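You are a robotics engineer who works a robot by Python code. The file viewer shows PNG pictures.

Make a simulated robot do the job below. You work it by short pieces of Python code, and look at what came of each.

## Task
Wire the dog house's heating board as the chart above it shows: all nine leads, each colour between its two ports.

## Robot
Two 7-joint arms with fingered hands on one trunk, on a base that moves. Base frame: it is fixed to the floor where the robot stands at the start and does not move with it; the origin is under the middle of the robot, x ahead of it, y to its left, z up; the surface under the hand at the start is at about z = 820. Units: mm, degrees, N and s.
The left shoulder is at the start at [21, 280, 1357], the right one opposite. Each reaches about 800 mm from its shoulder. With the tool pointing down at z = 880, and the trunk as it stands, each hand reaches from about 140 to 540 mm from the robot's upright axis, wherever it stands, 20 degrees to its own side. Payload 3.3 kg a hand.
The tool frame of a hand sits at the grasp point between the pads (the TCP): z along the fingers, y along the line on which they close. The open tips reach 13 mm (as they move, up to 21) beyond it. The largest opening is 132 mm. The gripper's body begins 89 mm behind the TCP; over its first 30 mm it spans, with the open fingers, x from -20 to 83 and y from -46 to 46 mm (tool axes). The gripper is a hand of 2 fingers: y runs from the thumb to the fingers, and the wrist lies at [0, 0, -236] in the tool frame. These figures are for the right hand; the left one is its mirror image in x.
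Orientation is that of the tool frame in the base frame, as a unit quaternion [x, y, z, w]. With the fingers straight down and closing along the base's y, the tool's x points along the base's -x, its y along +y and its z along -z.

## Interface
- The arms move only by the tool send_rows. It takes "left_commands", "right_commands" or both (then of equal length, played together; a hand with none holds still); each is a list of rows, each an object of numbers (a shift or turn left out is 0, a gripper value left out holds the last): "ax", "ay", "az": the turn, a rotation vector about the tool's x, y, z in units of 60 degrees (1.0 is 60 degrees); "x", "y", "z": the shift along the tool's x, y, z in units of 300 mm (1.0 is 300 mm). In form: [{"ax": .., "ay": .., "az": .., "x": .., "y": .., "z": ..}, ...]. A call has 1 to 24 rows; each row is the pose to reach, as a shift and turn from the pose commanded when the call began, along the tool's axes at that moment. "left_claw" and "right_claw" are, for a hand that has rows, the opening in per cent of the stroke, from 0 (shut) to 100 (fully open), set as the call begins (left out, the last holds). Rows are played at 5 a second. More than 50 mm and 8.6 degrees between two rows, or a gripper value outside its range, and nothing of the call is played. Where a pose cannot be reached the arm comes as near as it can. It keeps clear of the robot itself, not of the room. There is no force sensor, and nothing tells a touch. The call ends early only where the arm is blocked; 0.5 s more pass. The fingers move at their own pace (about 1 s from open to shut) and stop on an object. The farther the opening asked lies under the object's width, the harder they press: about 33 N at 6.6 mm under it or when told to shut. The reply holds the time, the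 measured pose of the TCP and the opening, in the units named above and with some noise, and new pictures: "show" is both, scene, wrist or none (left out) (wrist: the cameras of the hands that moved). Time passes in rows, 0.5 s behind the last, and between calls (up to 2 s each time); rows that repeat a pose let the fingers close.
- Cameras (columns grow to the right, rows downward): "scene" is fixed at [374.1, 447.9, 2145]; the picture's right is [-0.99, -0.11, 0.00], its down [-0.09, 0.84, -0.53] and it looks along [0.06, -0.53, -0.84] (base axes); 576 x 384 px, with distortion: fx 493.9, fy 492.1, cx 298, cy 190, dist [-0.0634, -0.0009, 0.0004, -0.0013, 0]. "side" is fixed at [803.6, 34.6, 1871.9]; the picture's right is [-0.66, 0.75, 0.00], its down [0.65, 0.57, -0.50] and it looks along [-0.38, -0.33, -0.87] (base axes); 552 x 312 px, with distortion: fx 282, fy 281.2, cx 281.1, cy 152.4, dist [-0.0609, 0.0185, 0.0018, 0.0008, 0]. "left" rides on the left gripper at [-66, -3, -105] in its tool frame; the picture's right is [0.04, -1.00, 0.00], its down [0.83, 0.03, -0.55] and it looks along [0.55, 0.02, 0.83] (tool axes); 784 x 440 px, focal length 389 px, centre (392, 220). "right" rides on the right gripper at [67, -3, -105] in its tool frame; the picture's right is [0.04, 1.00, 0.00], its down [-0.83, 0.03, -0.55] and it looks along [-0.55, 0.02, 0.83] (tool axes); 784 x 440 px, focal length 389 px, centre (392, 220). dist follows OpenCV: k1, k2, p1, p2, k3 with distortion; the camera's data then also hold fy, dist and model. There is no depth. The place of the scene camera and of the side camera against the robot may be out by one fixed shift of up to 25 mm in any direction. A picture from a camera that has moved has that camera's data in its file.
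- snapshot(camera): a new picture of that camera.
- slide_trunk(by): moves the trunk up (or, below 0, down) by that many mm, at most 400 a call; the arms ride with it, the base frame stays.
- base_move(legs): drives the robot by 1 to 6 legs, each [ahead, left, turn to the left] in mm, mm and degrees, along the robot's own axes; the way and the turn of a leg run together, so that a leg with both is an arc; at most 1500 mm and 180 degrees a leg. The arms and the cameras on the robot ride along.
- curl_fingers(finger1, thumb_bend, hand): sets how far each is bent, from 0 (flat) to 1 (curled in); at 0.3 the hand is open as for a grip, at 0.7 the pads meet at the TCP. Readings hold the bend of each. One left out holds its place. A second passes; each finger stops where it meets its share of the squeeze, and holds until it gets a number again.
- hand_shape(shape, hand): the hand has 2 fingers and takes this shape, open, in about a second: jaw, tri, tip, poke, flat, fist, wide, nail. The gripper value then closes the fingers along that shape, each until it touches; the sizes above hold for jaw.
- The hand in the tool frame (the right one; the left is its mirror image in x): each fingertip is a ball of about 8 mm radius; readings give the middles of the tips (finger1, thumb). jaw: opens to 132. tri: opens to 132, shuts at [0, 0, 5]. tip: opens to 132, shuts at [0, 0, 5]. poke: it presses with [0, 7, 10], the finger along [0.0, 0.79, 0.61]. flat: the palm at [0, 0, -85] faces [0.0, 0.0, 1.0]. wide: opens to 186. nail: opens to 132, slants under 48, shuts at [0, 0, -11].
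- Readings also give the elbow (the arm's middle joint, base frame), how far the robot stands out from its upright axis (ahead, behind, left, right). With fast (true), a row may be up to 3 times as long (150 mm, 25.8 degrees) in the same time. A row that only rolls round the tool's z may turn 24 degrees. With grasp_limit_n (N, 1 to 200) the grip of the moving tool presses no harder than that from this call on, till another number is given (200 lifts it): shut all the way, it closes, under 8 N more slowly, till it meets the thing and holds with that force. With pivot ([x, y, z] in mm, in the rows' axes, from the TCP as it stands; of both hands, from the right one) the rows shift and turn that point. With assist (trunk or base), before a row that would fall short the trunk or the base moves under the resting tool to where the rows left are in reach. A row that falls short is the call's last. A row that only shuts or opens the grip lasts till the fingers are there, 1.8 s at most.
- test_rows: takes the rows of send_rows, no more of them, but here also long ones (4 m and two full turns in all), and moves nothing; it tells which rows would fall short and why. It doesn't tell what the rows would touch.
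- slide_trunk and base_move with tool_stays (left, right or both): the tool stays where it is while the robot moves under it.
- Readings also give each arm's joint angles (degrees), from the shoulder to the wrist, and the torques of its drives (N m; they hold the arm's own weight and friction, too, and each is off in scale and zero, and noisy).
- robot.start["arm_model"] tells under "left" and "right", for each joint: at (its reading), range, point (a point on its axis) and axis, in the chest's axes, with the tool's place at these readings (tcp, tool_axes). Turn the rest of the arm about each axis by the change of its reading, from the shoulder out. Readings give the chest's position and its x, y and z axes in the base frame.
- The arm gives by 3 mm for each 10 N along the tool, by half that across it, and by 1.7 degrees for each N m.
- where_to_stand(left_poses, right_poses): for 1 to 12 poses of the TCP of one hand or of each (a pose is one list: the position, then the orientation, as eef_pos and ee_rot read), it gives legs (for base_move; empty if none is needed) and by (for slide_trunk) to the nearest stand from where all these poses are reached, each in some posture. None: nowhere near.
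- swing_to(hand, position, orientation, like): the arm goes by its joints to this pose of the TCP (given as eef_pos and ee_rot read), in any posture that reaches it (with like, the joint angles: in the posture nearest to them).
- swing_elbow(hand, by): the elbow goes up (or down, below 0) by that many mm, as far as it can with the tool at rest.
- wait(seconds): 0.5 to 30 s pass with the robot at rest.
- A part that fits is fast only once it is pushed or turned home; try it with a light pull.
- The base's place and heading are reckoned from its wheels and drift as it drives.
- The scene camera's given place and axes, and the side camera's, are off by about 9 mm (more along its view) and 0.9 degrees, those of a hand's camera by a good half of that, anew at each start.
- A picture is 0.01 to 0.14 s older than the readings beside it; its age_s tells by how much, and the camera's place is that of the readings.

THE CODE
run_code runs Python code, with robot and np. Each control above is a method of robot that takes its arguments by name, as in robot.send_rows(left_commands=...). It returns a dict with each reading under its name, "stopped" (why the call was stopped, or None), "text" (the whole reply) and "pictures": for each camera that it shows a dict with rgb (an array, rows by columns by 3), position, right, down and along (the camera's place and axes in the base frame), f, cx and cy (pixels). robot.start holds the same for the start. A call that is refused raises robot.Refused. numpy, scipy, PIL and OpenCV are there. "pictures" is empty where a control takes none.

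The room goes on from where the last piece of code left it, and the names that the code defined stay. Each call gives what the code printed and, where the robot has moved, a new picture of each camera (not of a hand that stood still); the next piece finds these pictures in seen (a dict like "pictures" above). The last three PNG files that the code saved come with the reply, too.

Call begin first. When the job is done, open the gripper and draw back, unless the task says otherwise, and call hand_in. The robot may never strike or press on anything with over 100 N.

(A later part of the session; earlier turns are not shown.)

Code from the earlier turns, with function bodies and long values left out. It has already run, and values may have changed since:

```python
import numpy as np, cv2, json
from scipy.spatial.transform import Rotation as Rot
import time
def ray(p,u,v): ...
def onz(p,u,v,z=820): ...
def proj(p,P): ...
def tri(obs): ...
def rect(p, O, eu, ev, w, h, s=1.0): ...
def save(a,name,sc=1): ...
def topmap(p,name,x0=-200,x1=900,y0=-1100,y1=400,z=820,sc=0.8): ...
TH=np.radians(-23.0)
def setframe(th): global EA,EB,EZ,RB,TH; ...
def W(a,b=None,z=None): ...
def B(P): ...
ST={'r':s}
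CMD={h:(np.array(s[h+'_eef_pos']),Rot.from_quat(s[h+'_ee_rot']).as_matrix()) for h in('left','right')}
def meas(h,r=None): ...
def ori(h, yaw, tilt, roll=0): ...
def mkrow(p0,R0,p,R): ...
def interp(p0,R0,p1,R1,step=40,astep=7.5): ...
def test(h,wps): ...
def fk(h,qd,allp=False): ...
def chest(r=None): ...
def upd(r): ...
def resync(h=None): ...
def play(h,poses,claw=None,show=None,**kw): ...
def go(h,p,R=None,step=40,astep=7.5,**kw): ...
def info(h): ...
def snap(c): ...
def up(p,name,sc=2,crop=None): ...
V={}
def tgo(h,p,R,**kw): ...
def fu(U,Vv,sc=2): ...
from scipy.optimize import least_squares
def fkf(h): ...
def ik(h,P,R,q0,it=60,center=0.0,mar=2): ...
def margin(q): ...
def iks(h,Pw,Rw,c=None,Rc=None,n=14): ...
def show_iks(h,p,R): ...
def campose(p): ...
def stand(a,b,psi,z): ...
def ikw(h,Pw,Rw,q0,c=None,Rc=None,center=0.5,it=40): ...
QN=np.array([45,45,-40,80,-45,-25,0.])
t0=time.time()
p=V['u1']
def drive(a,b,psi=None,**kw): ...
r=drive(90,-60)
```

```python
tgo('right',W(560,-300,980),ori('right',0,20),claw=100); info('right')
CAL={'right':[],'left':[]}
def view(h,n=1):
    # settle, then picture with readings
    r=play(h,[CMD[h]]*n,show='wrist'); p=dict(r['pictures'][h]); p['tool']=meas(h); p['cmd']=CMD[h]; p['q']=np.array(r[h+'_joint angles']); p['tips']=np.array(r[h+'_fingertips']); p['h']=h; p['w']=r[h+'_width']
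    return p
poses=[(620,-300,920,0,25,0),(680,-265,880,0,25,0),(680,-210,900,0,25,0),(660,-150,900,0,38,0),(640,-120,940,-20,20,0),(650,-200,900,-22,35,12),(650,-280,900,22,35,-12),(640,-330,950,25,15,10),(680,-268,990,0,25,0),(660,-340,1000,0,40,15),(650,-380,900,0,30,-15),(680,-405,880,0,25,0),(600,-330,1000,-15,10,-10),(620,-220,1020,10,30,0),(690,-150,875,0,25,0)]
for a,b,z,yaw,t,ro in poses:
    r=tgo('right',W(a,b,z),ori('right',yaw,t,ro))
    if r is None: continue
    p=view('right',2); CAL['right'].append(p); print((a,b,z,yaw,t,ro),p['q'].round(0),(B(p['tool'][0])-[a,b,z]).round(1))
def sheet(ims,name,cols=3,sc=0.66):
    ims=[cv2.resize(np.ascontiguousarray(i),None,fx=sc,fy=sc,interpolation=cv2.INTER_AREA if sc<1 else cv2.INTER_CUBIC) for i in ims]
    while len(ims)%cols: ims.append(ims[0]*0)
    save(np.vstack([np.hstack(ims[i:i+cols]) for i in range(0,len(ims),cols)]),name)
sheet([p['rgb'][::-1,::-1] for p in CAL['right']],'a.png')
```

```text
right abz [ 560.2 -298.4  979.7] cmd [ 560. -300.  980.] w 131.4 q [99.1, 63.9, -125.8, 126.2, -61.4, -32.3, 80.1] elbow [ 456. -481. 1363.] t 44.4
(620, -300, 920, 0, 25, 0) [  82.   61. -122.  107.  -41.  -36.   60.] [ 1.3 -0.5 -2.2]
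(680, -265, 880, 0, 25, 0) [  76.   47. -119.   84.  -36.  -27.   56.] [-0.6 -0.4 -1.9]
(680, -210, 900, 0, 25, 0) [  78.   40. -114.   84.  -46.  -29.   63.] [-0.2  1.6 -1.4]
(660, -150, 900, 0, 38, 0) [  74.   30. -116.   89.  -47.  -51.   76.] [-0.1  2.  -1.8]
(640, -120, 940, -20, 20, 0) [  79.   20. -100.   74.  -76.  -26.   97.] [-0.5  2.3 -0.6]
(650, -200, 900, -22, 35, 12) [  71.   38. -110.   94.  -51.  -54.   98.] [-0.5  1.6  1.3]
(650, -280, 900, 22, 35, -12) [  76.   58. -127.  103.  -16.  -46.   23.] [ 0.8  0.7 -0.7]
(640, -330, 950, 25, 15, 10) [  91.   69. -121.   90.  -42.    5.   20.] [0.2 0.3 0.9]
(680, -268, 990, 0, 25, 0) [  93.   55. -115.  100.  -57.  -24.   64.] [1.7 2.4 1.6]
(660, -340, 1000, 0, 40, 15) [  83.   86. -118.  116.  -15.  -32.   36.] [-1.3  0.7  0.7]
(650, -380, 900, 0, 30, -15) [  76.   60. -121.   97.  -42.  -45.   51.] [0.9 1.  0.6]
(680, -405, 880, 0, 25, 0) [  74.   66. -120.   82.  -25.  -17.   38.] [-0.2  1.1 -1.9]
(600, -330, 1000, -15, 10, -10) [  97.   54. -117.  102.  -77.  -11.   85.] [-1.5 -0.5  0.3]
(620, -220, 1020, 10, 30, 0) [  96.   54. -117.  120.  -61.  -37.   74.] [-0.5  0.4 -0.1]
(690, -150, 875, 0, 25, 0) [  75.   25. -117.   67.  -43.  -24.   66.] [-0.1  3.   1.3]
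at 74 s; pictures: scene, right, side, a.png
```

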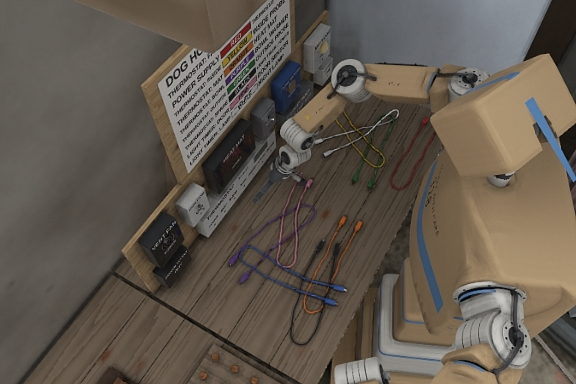

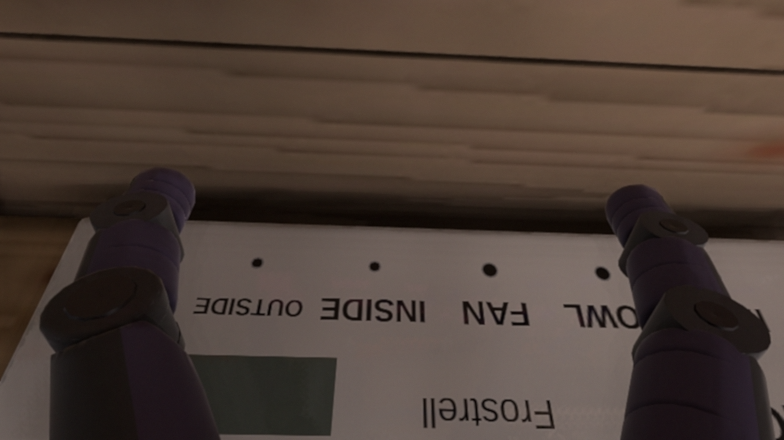

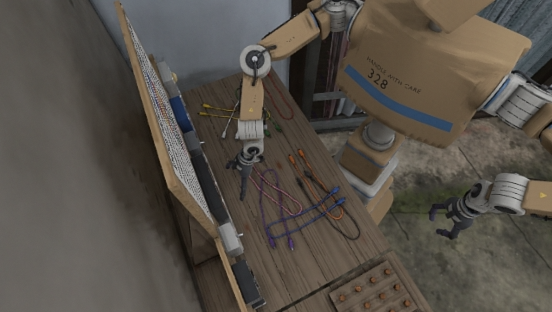

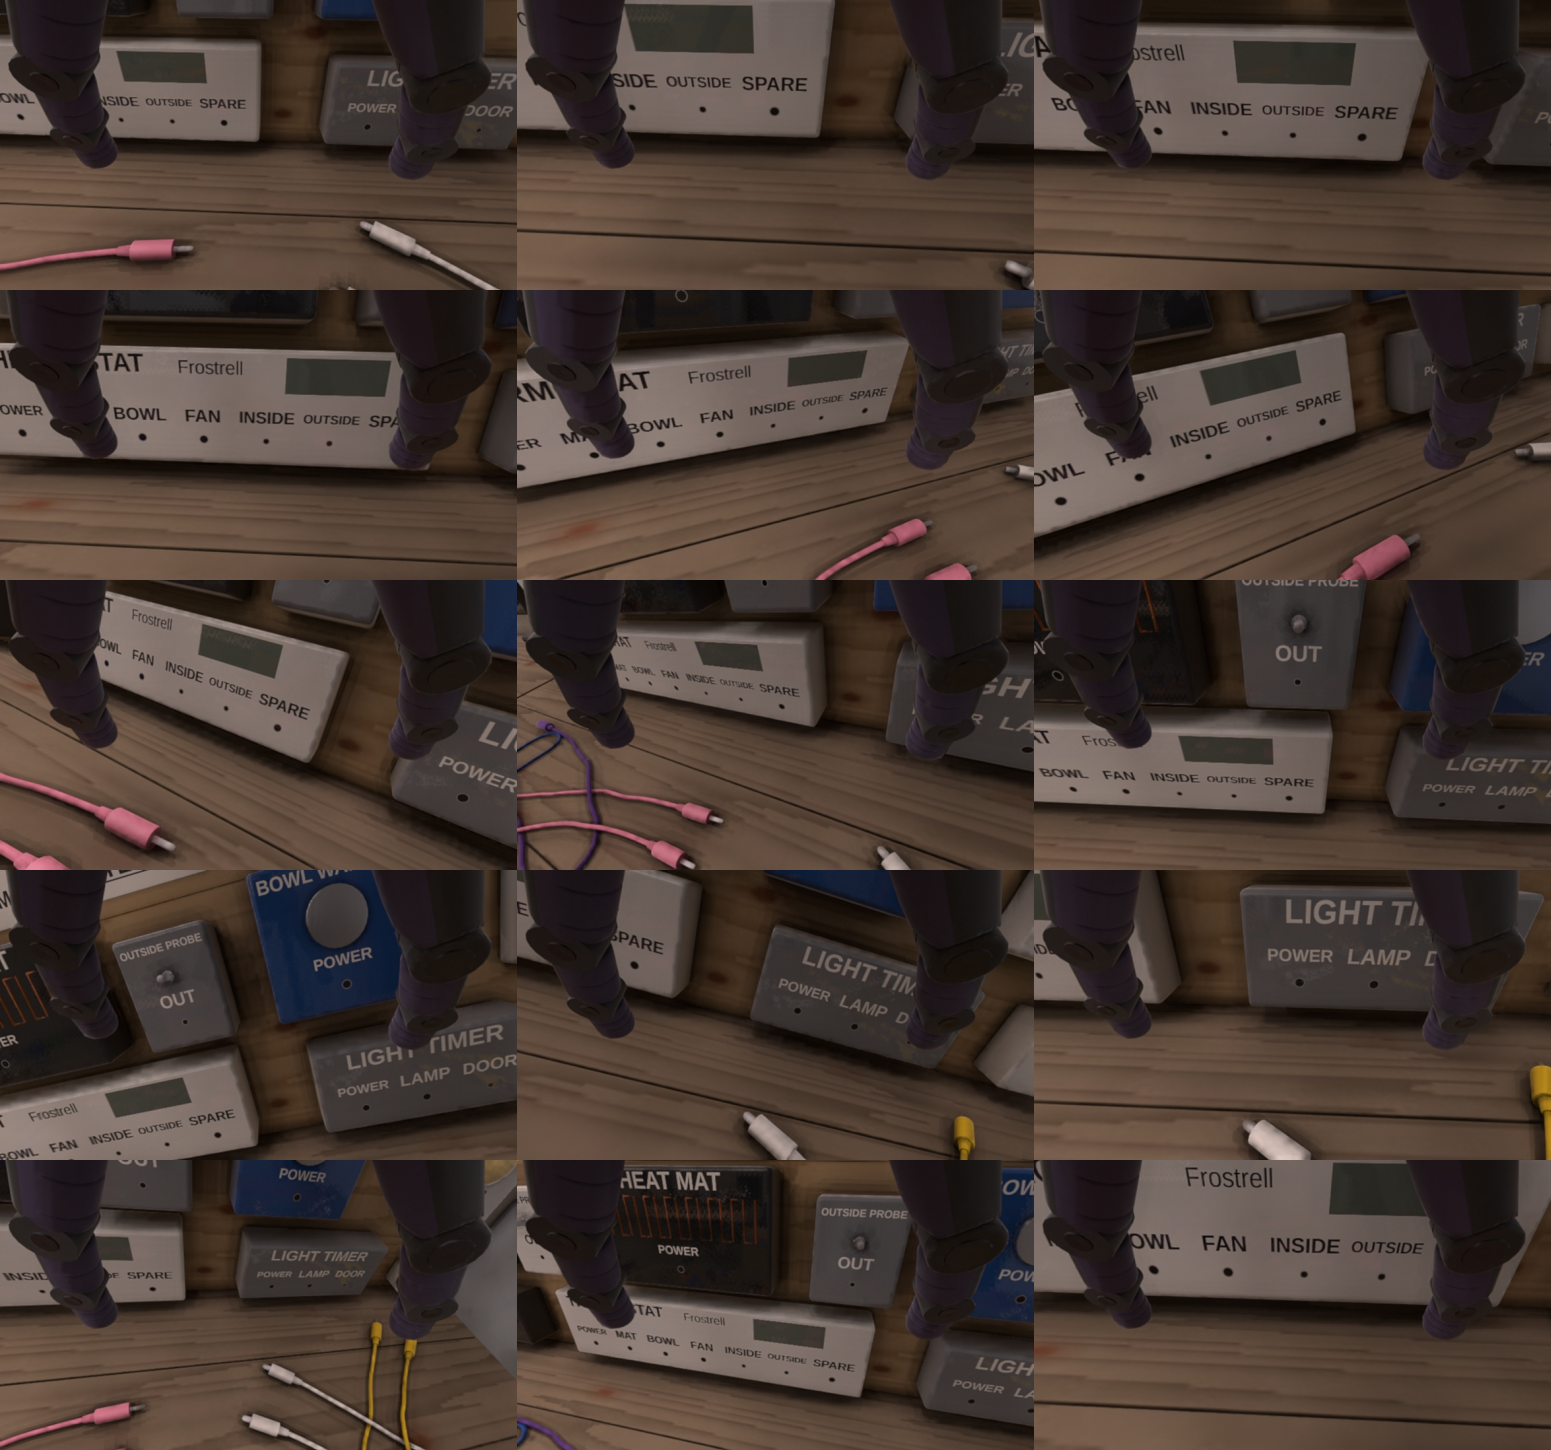

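```python
SMALL={'T_INSIDE','T_OUTSIDE','L_DOOR','DOOR','INPROBE','OUTPROBE'}
PB={'T_POWER':[752,72,865],'T_MAT':[752,16,865],'T_BOWL':[751,-40,865],'T_FAN':[751,-96,865],'T_INSIDE':[750,-152,865],'T_OUTSIDE':[750,-208,865],'T_SPARE':[749,-263,865],'L_POWER':[747,-405,865],'L_LAMP':[746,-460,865],'L_DOOR':[746,-515,865],'MAT':[752,-88,984],'OUTPROBE':[749,-268,984],'BOWL':[747,-405,984],'INPROBE':[753,99,984]}
PB={k:np.array(v,float) for k,v in PB.items()}
def patch(p,Pw,half=10,s=5.0):
    return rect(p,Pw+EB*half+EZ*half,-EB,-EZ,2*half+1/s,2*half+1/s,s)
def gray(a): return a.astype(np.float32).mean(2)
def findport(p,Pw,small,search=8,s=5.0):
    uv=proj(p,Pw)[0]
    if not(8<uv[0]<776 and 8<uv[1]<432): return None
    r0=2.1 if small else 3.1; R=r0+1.1; half=int(np.ceil(search+R+1))
    g=gray(patch(p,Pw,half,s)); n=int(R*s)+1; yy,xx=np.mgrid[-n:n+1,-n:n+1]/s; rr=np.hypot(xx,yy)
    t=(1/(1+np.exp(-(rr-r0)/0.25))).astype(np.float32); m=(rr<=R).astype(np.float32)
    t0=(t-(t*m).sum()/m.sum())*m; t0/=np.linalg.norm(t0)
    g=g-g.mean()
    num=cv2.matchTemplate(g,t0,cv2.TM_CCORR); s1=cv2.matchTemplate(g,m,cv2.TM_CCORR); s2=cv2.matchTemplate(g*g,m,cv2.TM_CCORR)
    sc=num/np.sqrt(np.maximum(s2-s1**2/m.sum(),0)+m.sum()*1.0)
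    i,j=np.unravel_index(sc.argmax(),sc.shape)
    if not(0<i<sc.shape[0]-1 and 0<j<sc.shape[1]-1): return None
    di=0.5*(sc[i-1,j]-sc[i+1,j])/(sc[i-1,j]-2*sc[i,j]+sc[i+1,j]); dj=0.5*(sc[i,j-1]-sc[i,j+1])/(sc[i,j-1]-2*sc[i,j]+sc[i,j+1])
    X=Pw+EB*(half-(j+dj+n)/s)+EZ*(half-(i+di+n)/s)
    return proj(p,X)[0],float(sc[i,j]),X
DET=[]
for i,p in enumerate(CAL['right']):
    o=''
    for n,x in PB.items():
        d=findport(p,W(x),n in SMALL,10)
        if d and d[1]>0.75: DET.append((i,n,d[0])); o+=' %s %.2f %s'%(n,d[1],(B(d[2])-x)[1:].round(1))
    print(i,o)
```

```text
0  T_BOWL 0.98 [-7.   0.2] T_INSIDE 0.98 [-2.9  1.2] T_OUTSIDE 0.98 [-0.4  1.5] T_SPARE 0.99 [0.7 2.3] L_POWER 0.97 [-1.3  4. ] L_DOOR 0.95 [0.7 5. ]
1  T_INSIDE 0.99 [-0.2  0.8] T_OUTSIDE 0.99 [2. 1.] T_SPARE 0.99 [3.1 1.7]
2  T_FAN 0.99 [-2.9  0.8] T_INSIDE 0.99 [-1.2  1.6] T_OUTSIDE 0.99 [1.  1.8] T_SPARE 0.99 [2.4 2.7]
3  T_POWER 0.99 [-7.7 -1.3] T_BOWL 0.99 [-4.2 -0.7] T_FAN 0.99 [-2.2 -0.5] T_INSIDE 0.99 [-0.3  0. ] T_OUTSIDE 0.99 [1.7 0.2]
4  T_MAT 0.99 [-4.7  1. ] T_BOWL 0.99 [-3.   1.6] T_FAN 0.99 [-0.9  1.7] T_INSIDE 0.98 [1.3 2.3] T_OUTSIDE 0.98 [3.3 2.3] T_SPARE 0.98 [5.1 3. ] L_LAMP 0.94 [6.1 5. ] L_DOOR 0.93 [6.4 5.1]
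5  T_BOWL 0.99 [-3.2  1.3] T_FAN 0.99 [-1.1  1.3] T_INSIDE 0.99 [0.8 1.6] T_OUTSIDE 0.99 [3.  1.6] T_SPARE 0.99 [4.4 2.1]
6  T_BOWL 0.97 [-7.  -1.3] T_FAN 0.98 [-4.9 -1. ] T_INSIDE 0.99 [-3.6 -0.2] T_OUTSIDE 0.99 [-1.4  0. ] T_SPARE 0.99 [-0.7  0.7] L_POWER 0.98 [-3.8  2.4]
7  T_MAT 0.94 [-10.7  -0.1] T_BOWL 0.94 [-10.2   1.3] T_FAN 0.94 [-7.9  1.8] T_INSIDE 0.97 [-6.7  3.2] T_OUTSIDE 0.97 [-4.   3.7] T_SPARE 0.98 [-3.1  5.1] L_LAMP 0.83 [-2.7  9.4]
8  T_BOWL 0.97 [-5.1 -0.5] T_FAN 0.98 [-3.1 -0.2] T_INSIDE 0.98 [-1.8  1.2] T_OUTSIDE 0.98 [0.3 1.4] T_SPARE 0.98 [1.3 2.8] L_POWER 0.96 [-0.8  5.8] L_LAMP 0.96 [0.9 7.2] MAT 0.92 [2.1 1.2] OUTPROBE 0.97 [1.4 3.8]
9  T_INSIDE 0.98 [-0.7 -0.6] T_OUTSIDE 0.98 [ 1.4 -0.5] T_SPARE 0.99 [2.  0.3] L_POWER 0.97 [-1.3  2.1] L_LAMP 0.97 [-0.3  2.9] L_DOOR 0.97 [0.3 2.9] MAT 0.90 [2.5 0.3] OUTPROBE 0.97 [0.9 1.4] BOWL 0.94 [-0.5  2.3]
10  T_SPARE 0.99 [1.7 0.9] L_POWER 0.97 [-0.7  2.2] L_LAMP 0.97 [0.4 2.7]
11  T_OUTSIDE 0.99 [0.  1.1] L_POWER 0.97 [-0.5  3.3] L_LAMP 0.96 [1.  3.9]
12  T_INSIDE 0.98 [-1.4  3.5] T_SPARE 0.97 [2.9 4.8] L_POWER 0.93 [1.9 7.1] L_LAMP 0.91 [3.7 8.2] L_DOOR 0.93 [4.9 8.1] OUTPROBE 0.97 [2.5 4.5] BOWL 0.92 [3.2 6. ]
13  T_POWER 0.95 [-9.  -3.2] T_MAT 0.96 [-7.2 -3. ] T_BOWL 0.96 [-6.4 -1.9] T_FAN 0.97 [-4.7 -1.6] T_INSIDE 0.97 [-3.4 -0.6] T_OUTSIDE 0.97 [-1.6 -0.4] T_SPARE 0.98 [-0.8  0.7] L_POWER 0.96 [-4.1  3.1] MAT 0.91 [0.4 0.2] OUTPROBE 0.97 [-0.8  2.4] BOWL 0.95 [-2.5  4. ] INPROBE 0.97 [ 0.2 -1.3]
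14  T_BOWL 0.99 [-3.9  1.1] T_FAN 0.99 [-1.9  1.4] T_INSIDE 0.99 [-0.   2.2] T_OUTSIDE 0.99 [2.  2.4]
at 74 s; pictures: none, as the robot has not moved
```

```python
def nominal_mount(h):
    Ts=[];Rs=[]
    for p in CAL[h]:
        pc,Rcm=campose(p); pt,Rt=p['tool']; Ts.append(Rt.T@(pc-pt)); Rs.append(Rt.T@Rcm)
    Rm=Rot.from_matrix(Rs); return np.array(Ts),Rm
Ts,Rm=nominal_mount('right'); print(Ts.round(2)); print(Ts.mean(0),Ts.std(0)); print((Rm*Rm.mean().inv()).as_rotvec(degrees=True).std(0)); print(Rm.mean().as_matrix().round(4))
def pinhole(Xc,f=388.6,cx=391.5,cy=219.5): return np.stack([cx+f*Xc[...,0]/Xc[...,2],cy+f*Xc[...,1]/Xc[...,2]],-1)
def bundle(views,det,src='cam',sp=None,sr=None,fitf=False,T0=None,R0=None,verbose=True):
    nm=sorted({n for _,n,_ in det}); nv=len(views)
    base=[]
    for p in views:
        if src=='cam': base.append(campose(p))
        else:
            pt,Rt=p[src]; base.append((pt+Rt@T0,Rt@R0))
    bp=np.array([b[0] for b in base]); bR=np.array([b[1] for b in base])
    vi=np.array([d[0] for d in det]); ni=np.array([nm.index(d[1]) for d in det]); uv=np.array([d[2] for d in det])
    X0=np.array([W(PB[n]) for n in nm])
    def un(x):
        return x[:3],Rot.from_rotvec(x[3:6],degrees=True).as_matrix(),x[6],X0+x[7:7+3*len(nm)].reshape(-1,3),x[7+3*len(nm):].reshape(-1,6)
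    def res(x):
        t,dR,df,X,dv=un(x)
        P=bp+bR@t; R=bR@dR
        if sp: P=P+dv[:,:3]; R=Rot.from_rotvec(dv[:,3:],degrees=True).as_matrix()@R
        Xc=np.einsum('nij,ni->nj',R[vi],X[ni]-P[vi])
        r=[(pinhole(Xc,388.6+df)-uv).ravel()/0.15,t/5,x[3:6]/0.7,[df/(3 if fitf else 0.001)],x[7:7+3*len(nm)]/50]
        if sp: r+=[dv[:,:3].ravel()/sp,dv[:,3:].ravel()/sr]
        return np.concatenate(r)
    x=np.zeros(7+3*len(nm)+(6*nv if sp else 0)); o=least_squares(res,x,loss='soft_l1',f_scale=3)
    t,dR,df,X,dv=un(o.x); e=res(o.x)[:2*len(det)]*0.15
    if verbose: print(src,sp,'t',t.round(2),'r',o.x[3:6].round(3),'df',round(df,2),'rms px',e.std().round(3),'dv',dv.std(0).round(3) if sp else '')
    return t,dR,df,dict(zip(nm,X)),dv
T0n,R0n=Ts.mean(0),Rm.mean().as_matrix()
for src in('cam','tool','cmd'):
    bundle(CAL['right'],DET,src,T0=T0n,R0=R0n)
    out=bundle(CAL['right'],DET,src,0.7,0.15,T0=T0n,R0=R0n)
out=bundle(CAL['right'],DET,'cam',0.5,0.1,fitf=True)
for n,X in out[3].items(): print(n,B(X).round(2))
```

```text
[[  67.26   -3.52 -106.46]
 [  66.85   -0.35 -105.24]
 [  66.75   -2.86 -105.53]
 [  66.29   -2.59 -105.71]
 [  68.2    -2.3  -105.9 ]
 [  68.36   -2.19 -105.31]
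 [  66.61   -3.15 -105.84]
 [  66.33   -2.27 -104.66]
 [  67.97   -2.68 -105.23]
 [  66.53   -2.02 -104.5 ]
 [  66.18   -2.85 -105.81]
 [  65.67   -1.38 -105.5 ]
 [  65.43   -0.72 -104.87]
 [  67.34   -3.45 -105.42]
 [  66.89   -1.9  -104.73]]
[  66.84299399   -2.28297794 -105.37972568] [0.83280756 0.88427359 0.51711364]
[0.07692577 0.08417874 0.08050774]
[[ 4.100e-02 -8.328e-01 -5.520e-01]
 [ 9.992e-01  3.440e-02  2.230e-02]
 [ 4.000e-04 -5.524e-01  8.335e-01]]
cam None t [-4.93 -0.5   7.21] r [-0.397  0.678  0.089] df 0.0 rms px 0.603 dv 
cam 0.7 t [-4.04 -0.91  6.84] r [-0.393  0.514  0.143] df -0.0 rms px 0.02 dv [0.426 0.303 0.248 0.056 0.029 0.028]
tool None t [-6.7  -1.92  5.75] r [-0.534  0.53   0.124] df 0.0 rms px 0.903 dv 
tool 0.7 t [-4.33 -1.22  5.29] r [-0.458  0.358  0.253] df 0.0 rms px 0.023 dv [0.645 0.333 0.422 0.045 0.063 0.062]
cmd None t [-3.89 -2.26  6.22] r [-0.192  0.093  0.147] df -0.0 rms px 1.442 dv 
cmd 0.7 t [-4.43 -1.38  6.58] r [-0.277  0.241  0.232] df -0.0 rms px 0.028 dv [0.536 0.54  0.612 0.109 0.097 0.114]
cam 0.5 t [-4.13 -0.99  6.96] r [-0.409  0.523  0.142] df -0.0 rms px 0.023 dv [0.408 0.293 0.255 0.055 0.027 0.028]
BOWL [ 757.13 -408.22  983.72]
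INPROBE [756.19  96.77 984.01]
L_DOOR [ 756.91 -517.66  864.01]
L_LAMP [ 757.02 -463.    863.87]
L_POWER [ 756.91 -408.12  863.92]
MAT [756.63 -88.4  983.89]
OUTPROBE [ 756.9  -268.5   983.76]
T_BOWL [756.17 -46.39 864.  ]
T_FAN [ 756.35 -100.41  863.97]
T_INSIDE [ 756.49 -154.41  863.92]
T_MAT [756.04   7.61 864.04]
T_OUTSIDE [ 756.59 -208.39  863.89]
T_POWER [756.03  61.73 864.01]
T_SPARE [ 756.67 -262.36  863.9 ]
at 74 s; pictures: none, as the robot has not moved
```

```python
out=bundle(CAL['right'],DET,'cam',0.45,0.05)
HE={'right':(out[0],out[1])}
MOUNT={'right':(np.array([66.9,-2.6,-105.3]),R0n)}
def mkcam(rgb,P,R): return dict(rgb=rgb,position=P,right=R[:,0],down=R[:,1],along=R[:,2],f=388.6,cx=391.5,cy=219.5)
def cam(p,h=None):
    h=h or p.get('h','right'); P,R=campose(p); t,dR=HE[h]; c=dict(p); c.update(mkcam(p['rgb'],P+R@t,R@dR)); c['h']=h; return c
def camintool(h):
    T0,R0=MOUNT[h]; t,dR=HE[h]; return T0+R0@t,R0@dR
print(camintool('right'))
def toolcam(p,h=None):
    h=h or p['h']; c=dict(p); c.update(mkcam(p['rgb'],*camintool(h))); return c
PBfit={n:B(X) for n,X in out[3].items()}
def crop(p,uv,half=60,sc=5,flip=True):
    M=np.array([[1/sc,0,uv[0]-half],[0,1/sc,uv[1]-half]],float)
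    a=cv2.warpAffine(p['rgb'],M,(int(2*half*sc),int(2*half*sc)),flags=cv2.INTER_CUBIC|cv2.WARP_INVERSE_MAP)
    return np.ascontiguousarray(a[::-1,::-1]) if flip else a
C=[cam(p) for p in CAL['right']]
Xp=onz(C[0],784-152/0.66,440-250/0.66,827); print(B(Xp))
Xw=onz(C[0],784-392/0.66,440-237/0.66,827); print(B(Xw))
ims=[crop(C[i],proj(C[i],Xp)[0],55,4.5) for i in (0,4,6)]+[crop(C[i],proj(C[i],Xw)[0],55,4.5) for i in (0,10,12)]
sheet(ims,'a.png',3,1)
tc=toolcam(CAL['right'][0]); a=tc['rgb'].copy()
for tp in tc['tips']:
    uv=proj(tc,tp)[0]; rr=8*388.6/np.linalg.norm(tp-tc['position']); cv2.circle(a,(int(uv[0]*16),int(uv[1]*16)),int(rr*16),(0,255,0),1,cv2.LINE_AA,4)
save(a,'b.png',2)
```

```text
cam 0.45 t [-4.14 -1.05  6.99] r [-0.435  0.527  0.134] df 0.0 rms px 0.027 dv [0.411 0.337 0.303 0.044 0.015 0.022]
(array([ 63.74923334,  -6.61631907, -98.89122385]), array([[ 0.04418009, -0.82872083, -0.55791567],
       [ 0.99898713,  0.03187693,  0.03175797],
       [-0.00853385, -0.55875365,  0.82928978]]))
[ 632.17219473 -230.66043892  827.        ]
[ 652.40811555 -402.13577054  827.        ]
at 74 s; pictures: a.png, b.png
```

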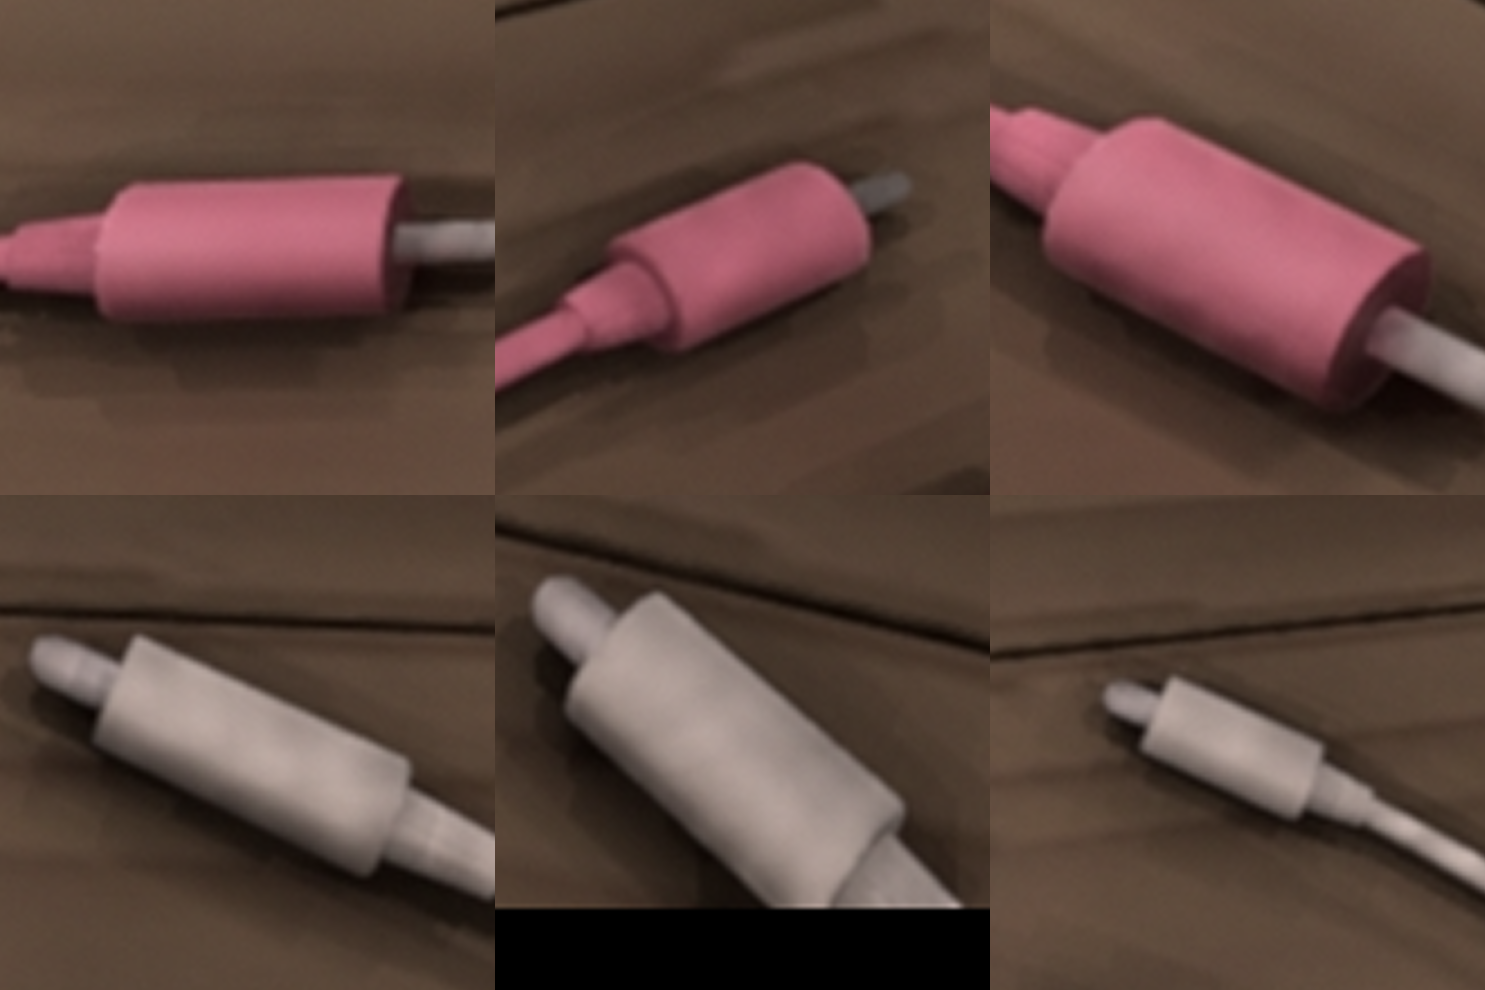

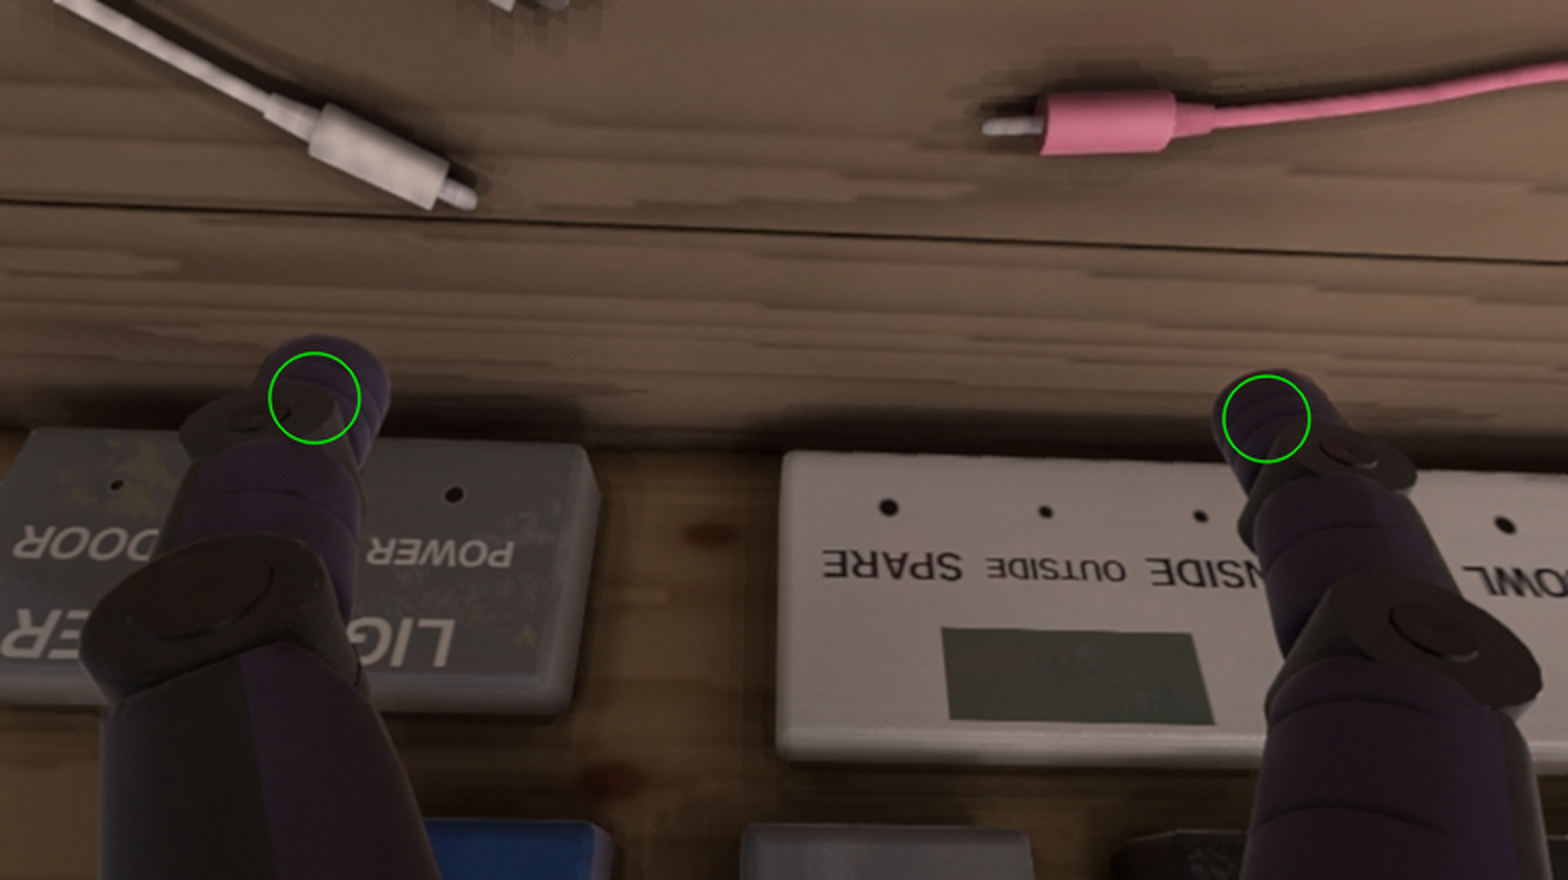

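```python
from scipy.ndimage import map_coordinates, gaussian_filter1d
def unit(v): v=np.array(v,float); return v/np.linalg.norm(v)
def basis(c,F,d):
    v=np.array(c['position'])-F; ax=v@d; n=v-ax*d; D=np.linalg.norm(n); n=n/D; return n,np.cross(d,n),D,ax
def model_pts(c,F,d,D_,spec):
    # spec: list of (kind,s,phi) ; returns 3D pts and 3D tangent dirs
    n,m,D,ax=basis(c,F,d); P=[];T=[]
    for kind,s_,ph in spec:
        if kind=='side' or kind=='pside':
            r=D_['rb'] if kind=='side' else D_['rp']; al=np.arccos(r/D)*ph
            x=-s_*D_['Lb'] if kind=='side' else s_*(D_['Lp']-D_['rp'])
            P.append(F+d*x+r*(np.cos(al)*n+np.sin(al)*m)); T.append(d)
        elif kind in('front','rear'):
            x=0 if kind=='front' else -D_['Lb']
            P.append(F+d*x+D_['rb']*(np.cos(ph)*n+np.sin(ph)*m)); T.append(-np.sin(ph)*n+np.cos(ph)*m)
        elif kind=='tip':
            Cc=F+d*(D_['Lp']-D_['rp']); w=unit(Cc-c['position']); e1=unit(d-(d@w)*w); e2=np.cross(w,e1)
            P.append(Cc+D_['rp']*(np.cos(ph)*e1+np.sin(ph)*e2)); T.append(-np.sin(ph)*e1+np.cos(ph)*e2)
    return np.array(P),np.array(T)
def hit_cyl(o,X,F,d,r,x0,x1):
    # does the segment o->X pass through the cylinder (axis coords x0..x1)
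    ts=np.linspace(0.3,40,80); u=unit(o-X); Q=X+ts[:,None]*u-F; x=Q@d; rr=np.linalg.norm(Q-x[:,None]*d,axis=1)
    return bool(((x>x0)&(x<x1)&(rr<r)).any())
def make_spec(c,F,d,D_,pin=True,occ=None):
    n,m,D,ax=basis(c,F,d); sp=[]
    for s_ in np.linspace(0.06,0.94,14): sp+=[('side',s_,1),('side',s_,-1)]
    lim=np.arccos(D_['rb']/D)-0.12
    for kind,sees in(('front',ax>0),('rear',ax<-D_['Lb'])):
        for ph in np.linspace(-np.pi,np.pi,37)[:-1]:
            if abs(ph)<lim or (sees and abs(ph)>lim+0.3 and abs(ax+(0 if kind=='front' else D_['Lb']))/D>0.25): sp.append((kind,0,ph))
    if pin:
        for s_ in np.linspace(0.2,1,6): sp+=[('pside',s_,1),('pside',s_,-1)]
        for ph in np.linspace(-1.3,1.3,9): sp.append(('tip',0,ph))
    P,T=model_pts(c,F,d,D_,sp); o=np.array(c['position']); keep=[]
    for k,X in zip(sp,P):
        if k[0] in('pside','tip') and hit_cyl(o,X,F,d,D_['rb']+0.7,-D_['Lb'],0.5): continue
        if k[0]=='rear' and hit_cyl(o,X,F,d,4.3,-D_['Lb']-25,-D_['Lb']-0.2): continue
        if k[0]=='front' and hit_cyl(o,X,F,d,D_['rp']+0.6,0.2,D_['Lp']): continue
        if occ is not None and occ(X,k): continue
        keep.append(k)
    return keep
def linimg(c):
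    if '_f' not in c: c['_f']=cv2.GaussianBlur(c['rgb'].astype(np.float32),(0,0),0.6)
    return c['_f']
def find_edges(c,F,d,D_,spec,rng_px,thr=2.0):
    P,T=model_pts(c,F,d,D_,spec); uv=proj(c,P); t=proj(c,P+0.05*T)-uv; t/=np.linalg.norm(t,axis=1)[:,None]; nr=np.stack([-t[:,1],t[:,0]],1)
    ss=np.arange(-rng_px-1.5,rng_px+1.51,0.25); im=linimg(c); prof=0
    for off in(-1,0,1):
        Q=uv[:,None]+ss[None,:,None]*nr[:,None]+off*t[:,None]
        prof=prof+np.stack([map_coordinates(im[...,k],[Q[...,1],Q[...,0]],order=1,mode='nearest') for k in range(3)],-1)/3
    g=np.linalg.norm(gaussian_filter1d(prof,2.0,axis=1,order=1),axis=2)*4
    gw=g*np.exp(-0.5*(ss/(rng_px*1.0))**2)[None]; out=[]
    for i in range(len(spec)):
        if not(2<uv[i,0]<781 and 2<uv[i,1]<437): continue
        pk=[j for j in range(5,len(ss)-5) if g[i,j]>=g[i,j-1] and g[i,j]>g[i,j+1]]
        if not pk: continue
        j=max(pk,key=lambda j:gw[i,j])
        if g[i,j]<thr: continue
        dj=0.5*(g[i,j-1]-g[i,j+1])/(g[i,j-1]-2*g[i,j]+g[i,j+1]-1e-9)
        out.append((spec[i],uv[i]+nr[i]*(ss[j]+dj*0.25),nr[i],min(1,g[i,j]/6)))
    return out
def edgefit(cams,F,d,D_,free=(),ranges=(6,4,2.5,1.5,1.5),pin=True,occ=None,prior=None,thr=2.0):
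    F=np.array(F,float); d=unit(d); D_=dict(D_)
    for rg in ranges:
        E=[find_edges(c,F,d,D_,make_spec(c,F,d,D_,pin,occ),rg,thr) for c in cams]
        e1=unit(np.cross(d,[0.1,0.2,1])); e2=np.cross(d,e1)
        def un(x):
            DD=dict(D_)
            for i,k in enumerate(free): DD[k]=D_[k]+x[5+i]
            dd=unit(d+(x[3]*e1+x[4]*e2)/20); return F+x[:3],dd,DD
        def res(x):
            F2,d2,DD=un(x); r=[]
            for c,e in zip(cams,E):
                if not e: continue
                P,_=model_pts(c,F2,d2,DD,[k[0] for k in e]); r.append(((proj(c,P)-np.array([k[1] for k in e]))*np.array([k[2] for k in e])).sum(1)*np.array([k[3] for k in e]))
            r.append(x*0.01)
            if prior: r.append(prior(F2,d2))
            return np.concatenate(r)
        o=least_squares(res,np.zeros(5+len(free)),loss='cauchy',f_scale=max(0.3,rg/6),diff_step=None,x_scale=1.0); F,d,D_=un(o.x)
    ne=sum(len(e) for e in E); r=o.fun[:ne]
    return F,d,D_,dict(n=ne,med=float(np.median(np.abs(r))),inl=int((np.abs(r)<0.5).sum()),E=E)
def overlay(c,F,d,D_,E=None,half=60,sc=4.5,flip=True,pin=True,gain=1.0,extra=None):
    ctr=proj(c,F-d*D_['Lb']*0.3)[0]; a=crop(c,ctr,half,sc,False); a=np.clip(255*(a/255.)**(1/gain),0,255).astype(np.uint8)
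    P,_=model_pts(c,F,d,D_,make_spec(c,F,d,D_,pin))
    def dot(uv,col,r=1.3): 
        x=(uv-ctr+half)*sc; cv2.circle(a,(int(x[0]*16),int(x[1]*16)),int(r*16),col,-1,cv2.LINE_AA,4)
    for uv in proj(c,P): dot(uv,(0,255,255))
    for k in (E or []): dot(k[1],(255,255,0),0.9)
    for uv in (extra if extra is not None else []): dot(uv,(255,0,0),1.5)
    return np.ascontiguousarray(a[::-1,::-1]) if flip else a
dv=out[4]; CR=[]
for c,k in zip(C,dv):
    P,R=campose(c); c2=dict(c); c2.update(mkcam(c['rgb'],P+k[:3],Rot.from_rotvec(k[3:],degrees=True).as_matrix()@R)); CR.append(c2)
DIM={'s':dict(rb=6.5,Lb=26,rp=1.75,Lp=14),'b':dict(rb=6.5,Lb=28,rp=2.75,Lp=10)}
def px2(c,u,v,z=827): return onz(c,u,v,z)
Fp=px2(CR[0],1043/2,124/2); dp=Fp-px2(CR[0],1172/2,120/2)
Fw=px2(CR[0],441/2,185/2); dw=Fw-px2(CR[0],318/2,130/2)
ims=[]
for nm_,F,d,ids,k in(('pink',Fp,dp,(0,4,5,6,7,12),'s'),('white',Fw,dw,(0,10,12,7),'b')):
    cs=[CR[i] for i in ids]
    F,d,D_,st=edgefit(cs,F,d,DIM[k],free=('rb','Lb','rp','Lp'),ranges=(8,6,4,2.5,1.5,1.5))
    print(nm_,B(F).round(2),B(d).round(3),{a:round(b,2) for a,b in D_.items()},st['n'],st['med'],st['inl'])
    ims+=[overlay(c,F,d,D_,e,65,3.8) for c,e in list(zip(cs,st['E']))[:3]]
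sheet(ims,'a.png',3,1)
```

```text
pink [ 633.96 -244.76  825.55] [ 0.082 -0.996  0.018] {'rb': np.float64(6.5), 'Lb': np.float64(28.07), 'rp': np.float64(1.76), 'Lp': np.float64(13.04)} 522 0.21515900571285884 404
white [ 659.74 -390.14  825.51] [0.562 0.827 0.004] {'rb': np.float64(6.55), 'Lb': np.float64(27.76), 'rp': np.float64(2.71), 'Lp': np.float64(9.19)} 279 0.14217041063844757 255
at 74 s; pictures: a.png
```

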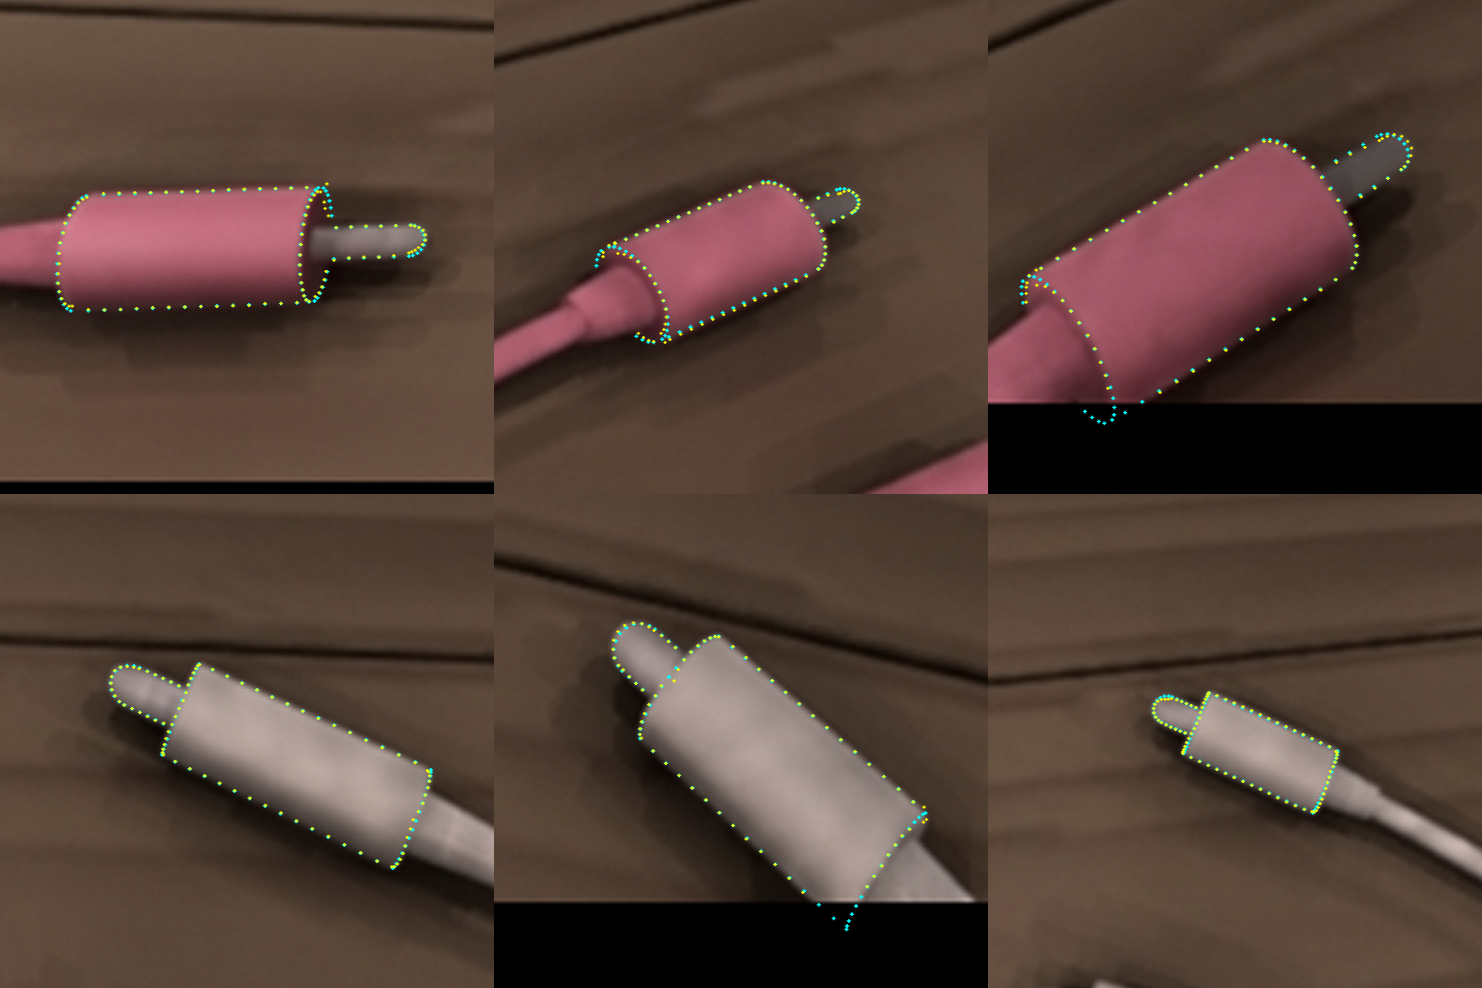

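```python
DIM={'s':dict(rb=6.5,Lb=28.0,rp=1.75,Lp=13.1),'b':dict(rb=6.5,Lb=28.0,rp=2.75,Lp=9.3)}
KIND={'pink':'s','yellow':'s','green':'s','white':'b','red':'b','blue':'b','black':'b','orange':'b','purple':'b'}
ZT=819.0; GS=16.0; TIPC=np.array([0,-0.6,4.6]); TILT=23
def yawof(d): d=B(d); return np.degrees(np.arctan2(d[1],d[0]))
def pitchof(d): return np.degrees(np.arcsin(unit(d)[2]))
def grasp_pose(h,F,d,tilt=None,clear=0.0,gs=None):
    R=ori(h,yawof(d),TILT if tilt is None else tilt); G=F-d*(GS if gs is None else gs); G=G.copy(); G[2]=max(ZT+8.0,G[2]+0.3)+clear
    return G-R@TIPC,R
def claw(wmm): return float(np.clip(wmm/132*100,0,100))
def flatprior(F,d): return np.array([(F[2]-ZT-6.5)/1.5*0.3,pitchof(d)/2*0.3])
def toolfrom(c):
    h=c['h']; T,Rt=camintool(h); P,R=campose(c); Rtool=R@Rt.T; return P-Rtool@T,Rtool
def fingerocc(c,extra=1.0):
    pt,Rt=toolfrom(c) if not c.get('intool') else (np.zeros(3),np.eye(3)); o=np.array(c['position']); S=[]
    for tp in c['tips']:
        sg=np.sign(tp[1]); rr=8.6 if sg>0 else 9.3
        for k in range(0,24,3): S.append((pt+Rt@(tp+k*np.array([0,sg*0.5,-0.87])),rr+extra+k*0.1))
    Sc=np.array([k[0] for k in S]); Sr=np.array([k[1] for k in S])
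    def occ(X,k=None):
        u=X-o; L=np.linalg.norm(u); u=u/L; t=np.clip((Sc-o)@u,0,L); return bool((np.linalg.norm(o+t[:,None]*u-Sc,axis=1)<Sr).any())
    return occ
h='right'; F,d=W(659.7,-390.1,825.5),W(0.562,0.827,0)
G,R=grasp_pose(h,F,d)
print(test(h,[(W(640,-300,900),ori(h,20,23)),(G+EZ*50,R),(G,R),(G+EZ*50,R),(W(700,-463,866),ori(h,0,23)),(W(742,-463,866),ori(h,0,23))]))
go(h,W(640,-300,900),ori(h,20,23),claw=claw(28)); go(h,G+EZ*45,R); info(h)
c=cam(view(h,2)); F,d,_,st=edgefit([c],F,d,DIM['b'],prior=flatprior,occ=fingerocc(c)); print(B(F).round(1),yawof(d),pitchof(d),st['n'],st['med'],st['inl'])
save(overlay(c,F,d,DIM['b'],st['E'][0],100,4),'a.png')
```

```text
every row is in reach
right fingertips at the last pose, as now bent (base frame): [[533.0, -648.0, 861.0], [475.0, -785.0, 860.0]]
right abz [ 649.5 -402.3  876.2] cmd [ 649.2 -404.5  876.2] w 28.4 q [73.3, 67.7, -125.9, 69.2, -17.0, 18.6, -18.8] elbow [ 433. -501. 1306.] t 77.7
[ 657.  -388.8  824.7] 61.05710102376132 2.3001580175316834 64 0.4119851661123303 36
at 78 s; pictures: scene, right, side, a.png
```

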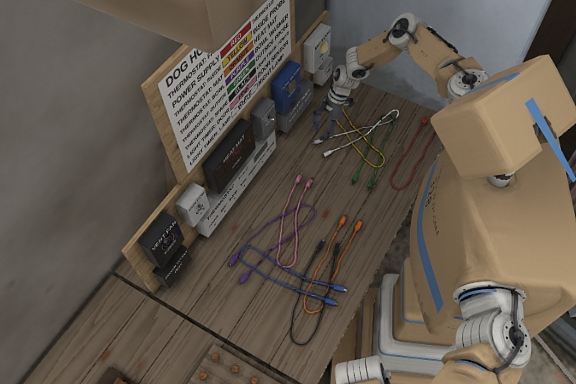

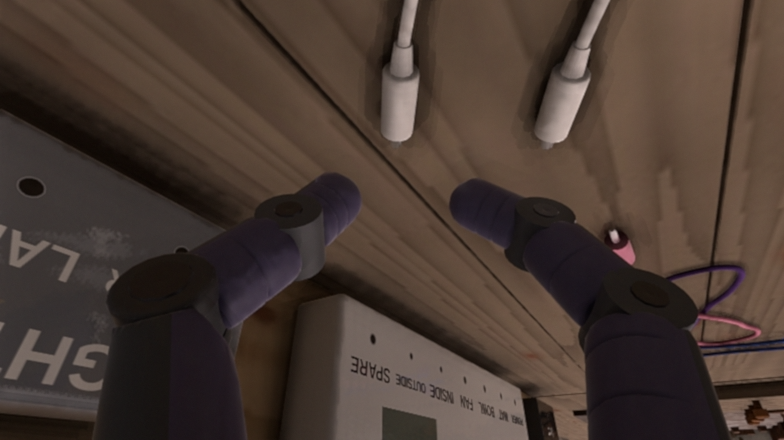

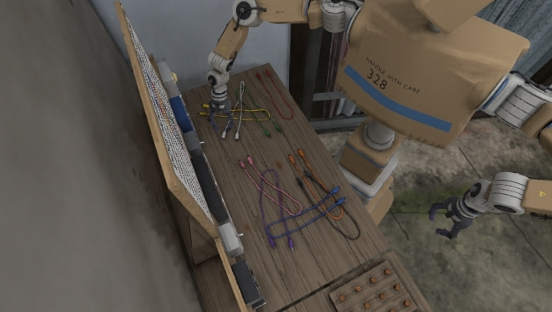

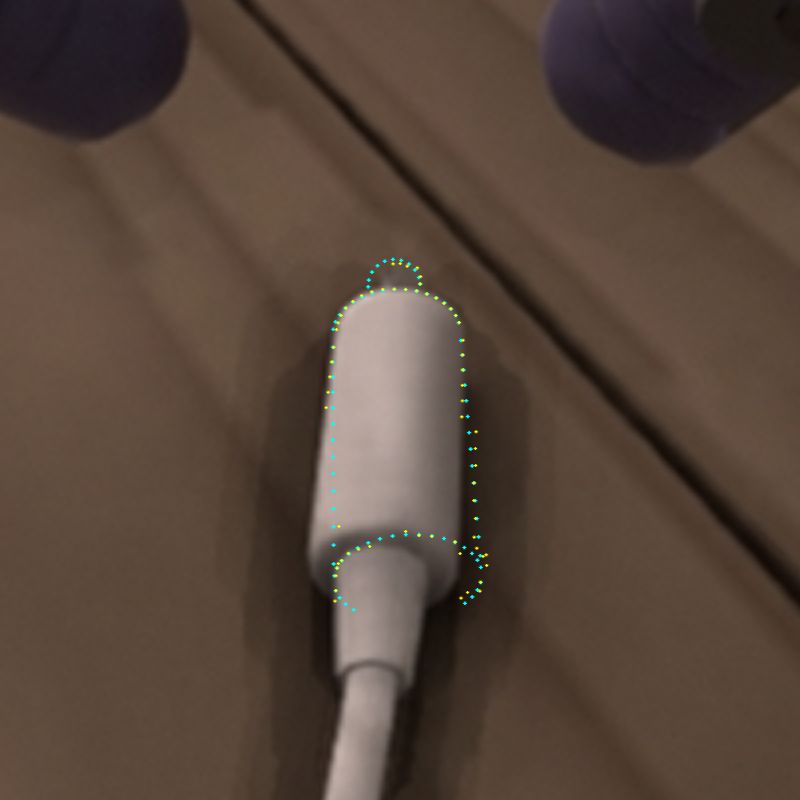

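```python
def grads(c):
    if '_g' not in c:
        f=cv2.GaussianBlur(c['rgb'].astype(np.float32),(0,0),0.9); c['_g']=(cv2.Sobel(f,cv2.CV_32F,1,0,ksize=3)/8,cv2.Sobel(f,cv2.CV_32F,0,1,ksize=3)/8)
    return c['_g']
def coarse(c,F,d,D_,sh=14,rot=12,scales=(0.94,1,1.06),occ=None,rstep=1.5):
    sp=make_spec(c,F,d,D_,False,occ); P,T=model_pts(c,F,d,D_,sp); uv=proj(c,P); t=proj(c,P+0.05*T)-uv; t/=np.linalg.norm(t,axis=1)[:,None]
    ctr=proj(c,F-d*14)[0]; gx,gy=grads(c); best=(-1,)
    du,dv_=np.meshgrid(np.arange(-sh,sh+1),np.arange(-sh,sh+1)); du=du.ravel(); dv_=dv_.ravel()
    for sc in scales:
        for a in np.radians(np.arange(-rot,rot+0.1,rstep)):
            M=np.array([[np.cos(a),-np.sin(a)],[np.sin(a),np.cos(a)]]); q_=np.round((uv-ctr)@M.T*sc+ctr).astype(int); tt=t@M.T
            U=np.clip(q_[:,0][None]+du[:,None],0,783); Vv=np.clip(q_[:,1][None]+dv_[:,None],0,439)
            GX=gx[Vv,U];GY=gy[Vv,U]
            gn=np.linalg.norm(-GX*tt[None,:,1,None]+GY*tt[None,:,0,None],axis=2); gt=np.linalg.norm(GX*tt[None,:,0,None]+GY*tt[None,:,1,None],axis=2)
            sco=np.sqrt(np.maximum(gn-0.7*gt,0)).mean(1); k=sco.argmax()
            if sco[k]>best[0]: best=(sco[k],M*sc,np.array([du[k],dv_[k]]))
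    _,M,s_=best
    return [((proj(c,X)[0]-ctr)@M.T+ctr+s_) for X in (F,F-d*28)],best[0]
def fit_table(c,F,d,col,sh=14,rot=12,pin=False):
    D_=DIM[KIND[col]]; occ=fingerocc(c); d=unit([d[0],d[1],0]); F=np.array([F[0],F[1],ZT+6.5])
    (a,b),sco=coarse(c,F,d,D_,sh,rot,(0.96,1,1.04),occ)
    Fa=onz(c,*a,ZT+6.5); Fb=onz(c,*b,ZT+6.5); d=unit(Fa-Fb); F=(Fa+Fb)/2+14*d
    F,d,_,st=edgefit([c],F,d,D_,ranges=(3,2,1.5,1.5),prior=flatprior,occ=occ,pin=pin); st['sco']=sco
    return F,d,st
def rep(F,d,st,tag=''): print(tag,'F',B(F).round(1),'yaw %.1f pitch %.1f'%(yawof(d),pitchof(d)),'n',st['n'],'inl',st['inl'],'med %.2f'%st['med'])
t0=time.time(); F,d,st=fit_table(c,F,d,'white'); rep(F,d,st); print(time.time()-t0)
save(overlay(c,F,d,DIM['b'],st['E'][0],100,4),'a.png')
for n,x in PBfit.items():
    dd=findport(c,W(x),n in SMALL,8)
    if dd and dd[1]>0.75: print(n,round(dd[1],2),(B(dd[2])-x).round(1),(dd[0]-proj(c,W(x))[0]).round(1))
```

```text
F [ 656.7 -389.8  825.5] yaw 55.8 pitch 0.3 n 65 inl 50 med 0.10
1.0506110191345215
L_LAMP 0.96 [ 0.   1.2 -1.8] [ 7.  -2.5]
T_FAN 0.94 [ 0.   8.8 -2.3] [ 3.3 -0.9]
T_INSIDE 0.96 [ 0.   7.6 -2.3] [ 3.5 -1. ]
T_OUTSIDE 0.97 [ 0.   6.4 -2.2] [ 3.9 -1. ]
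T_SPARE 0.97 [ 0.   5.1 -2.1] [ 4.2 -1.2]
at 78 s; pictures: a.png
```

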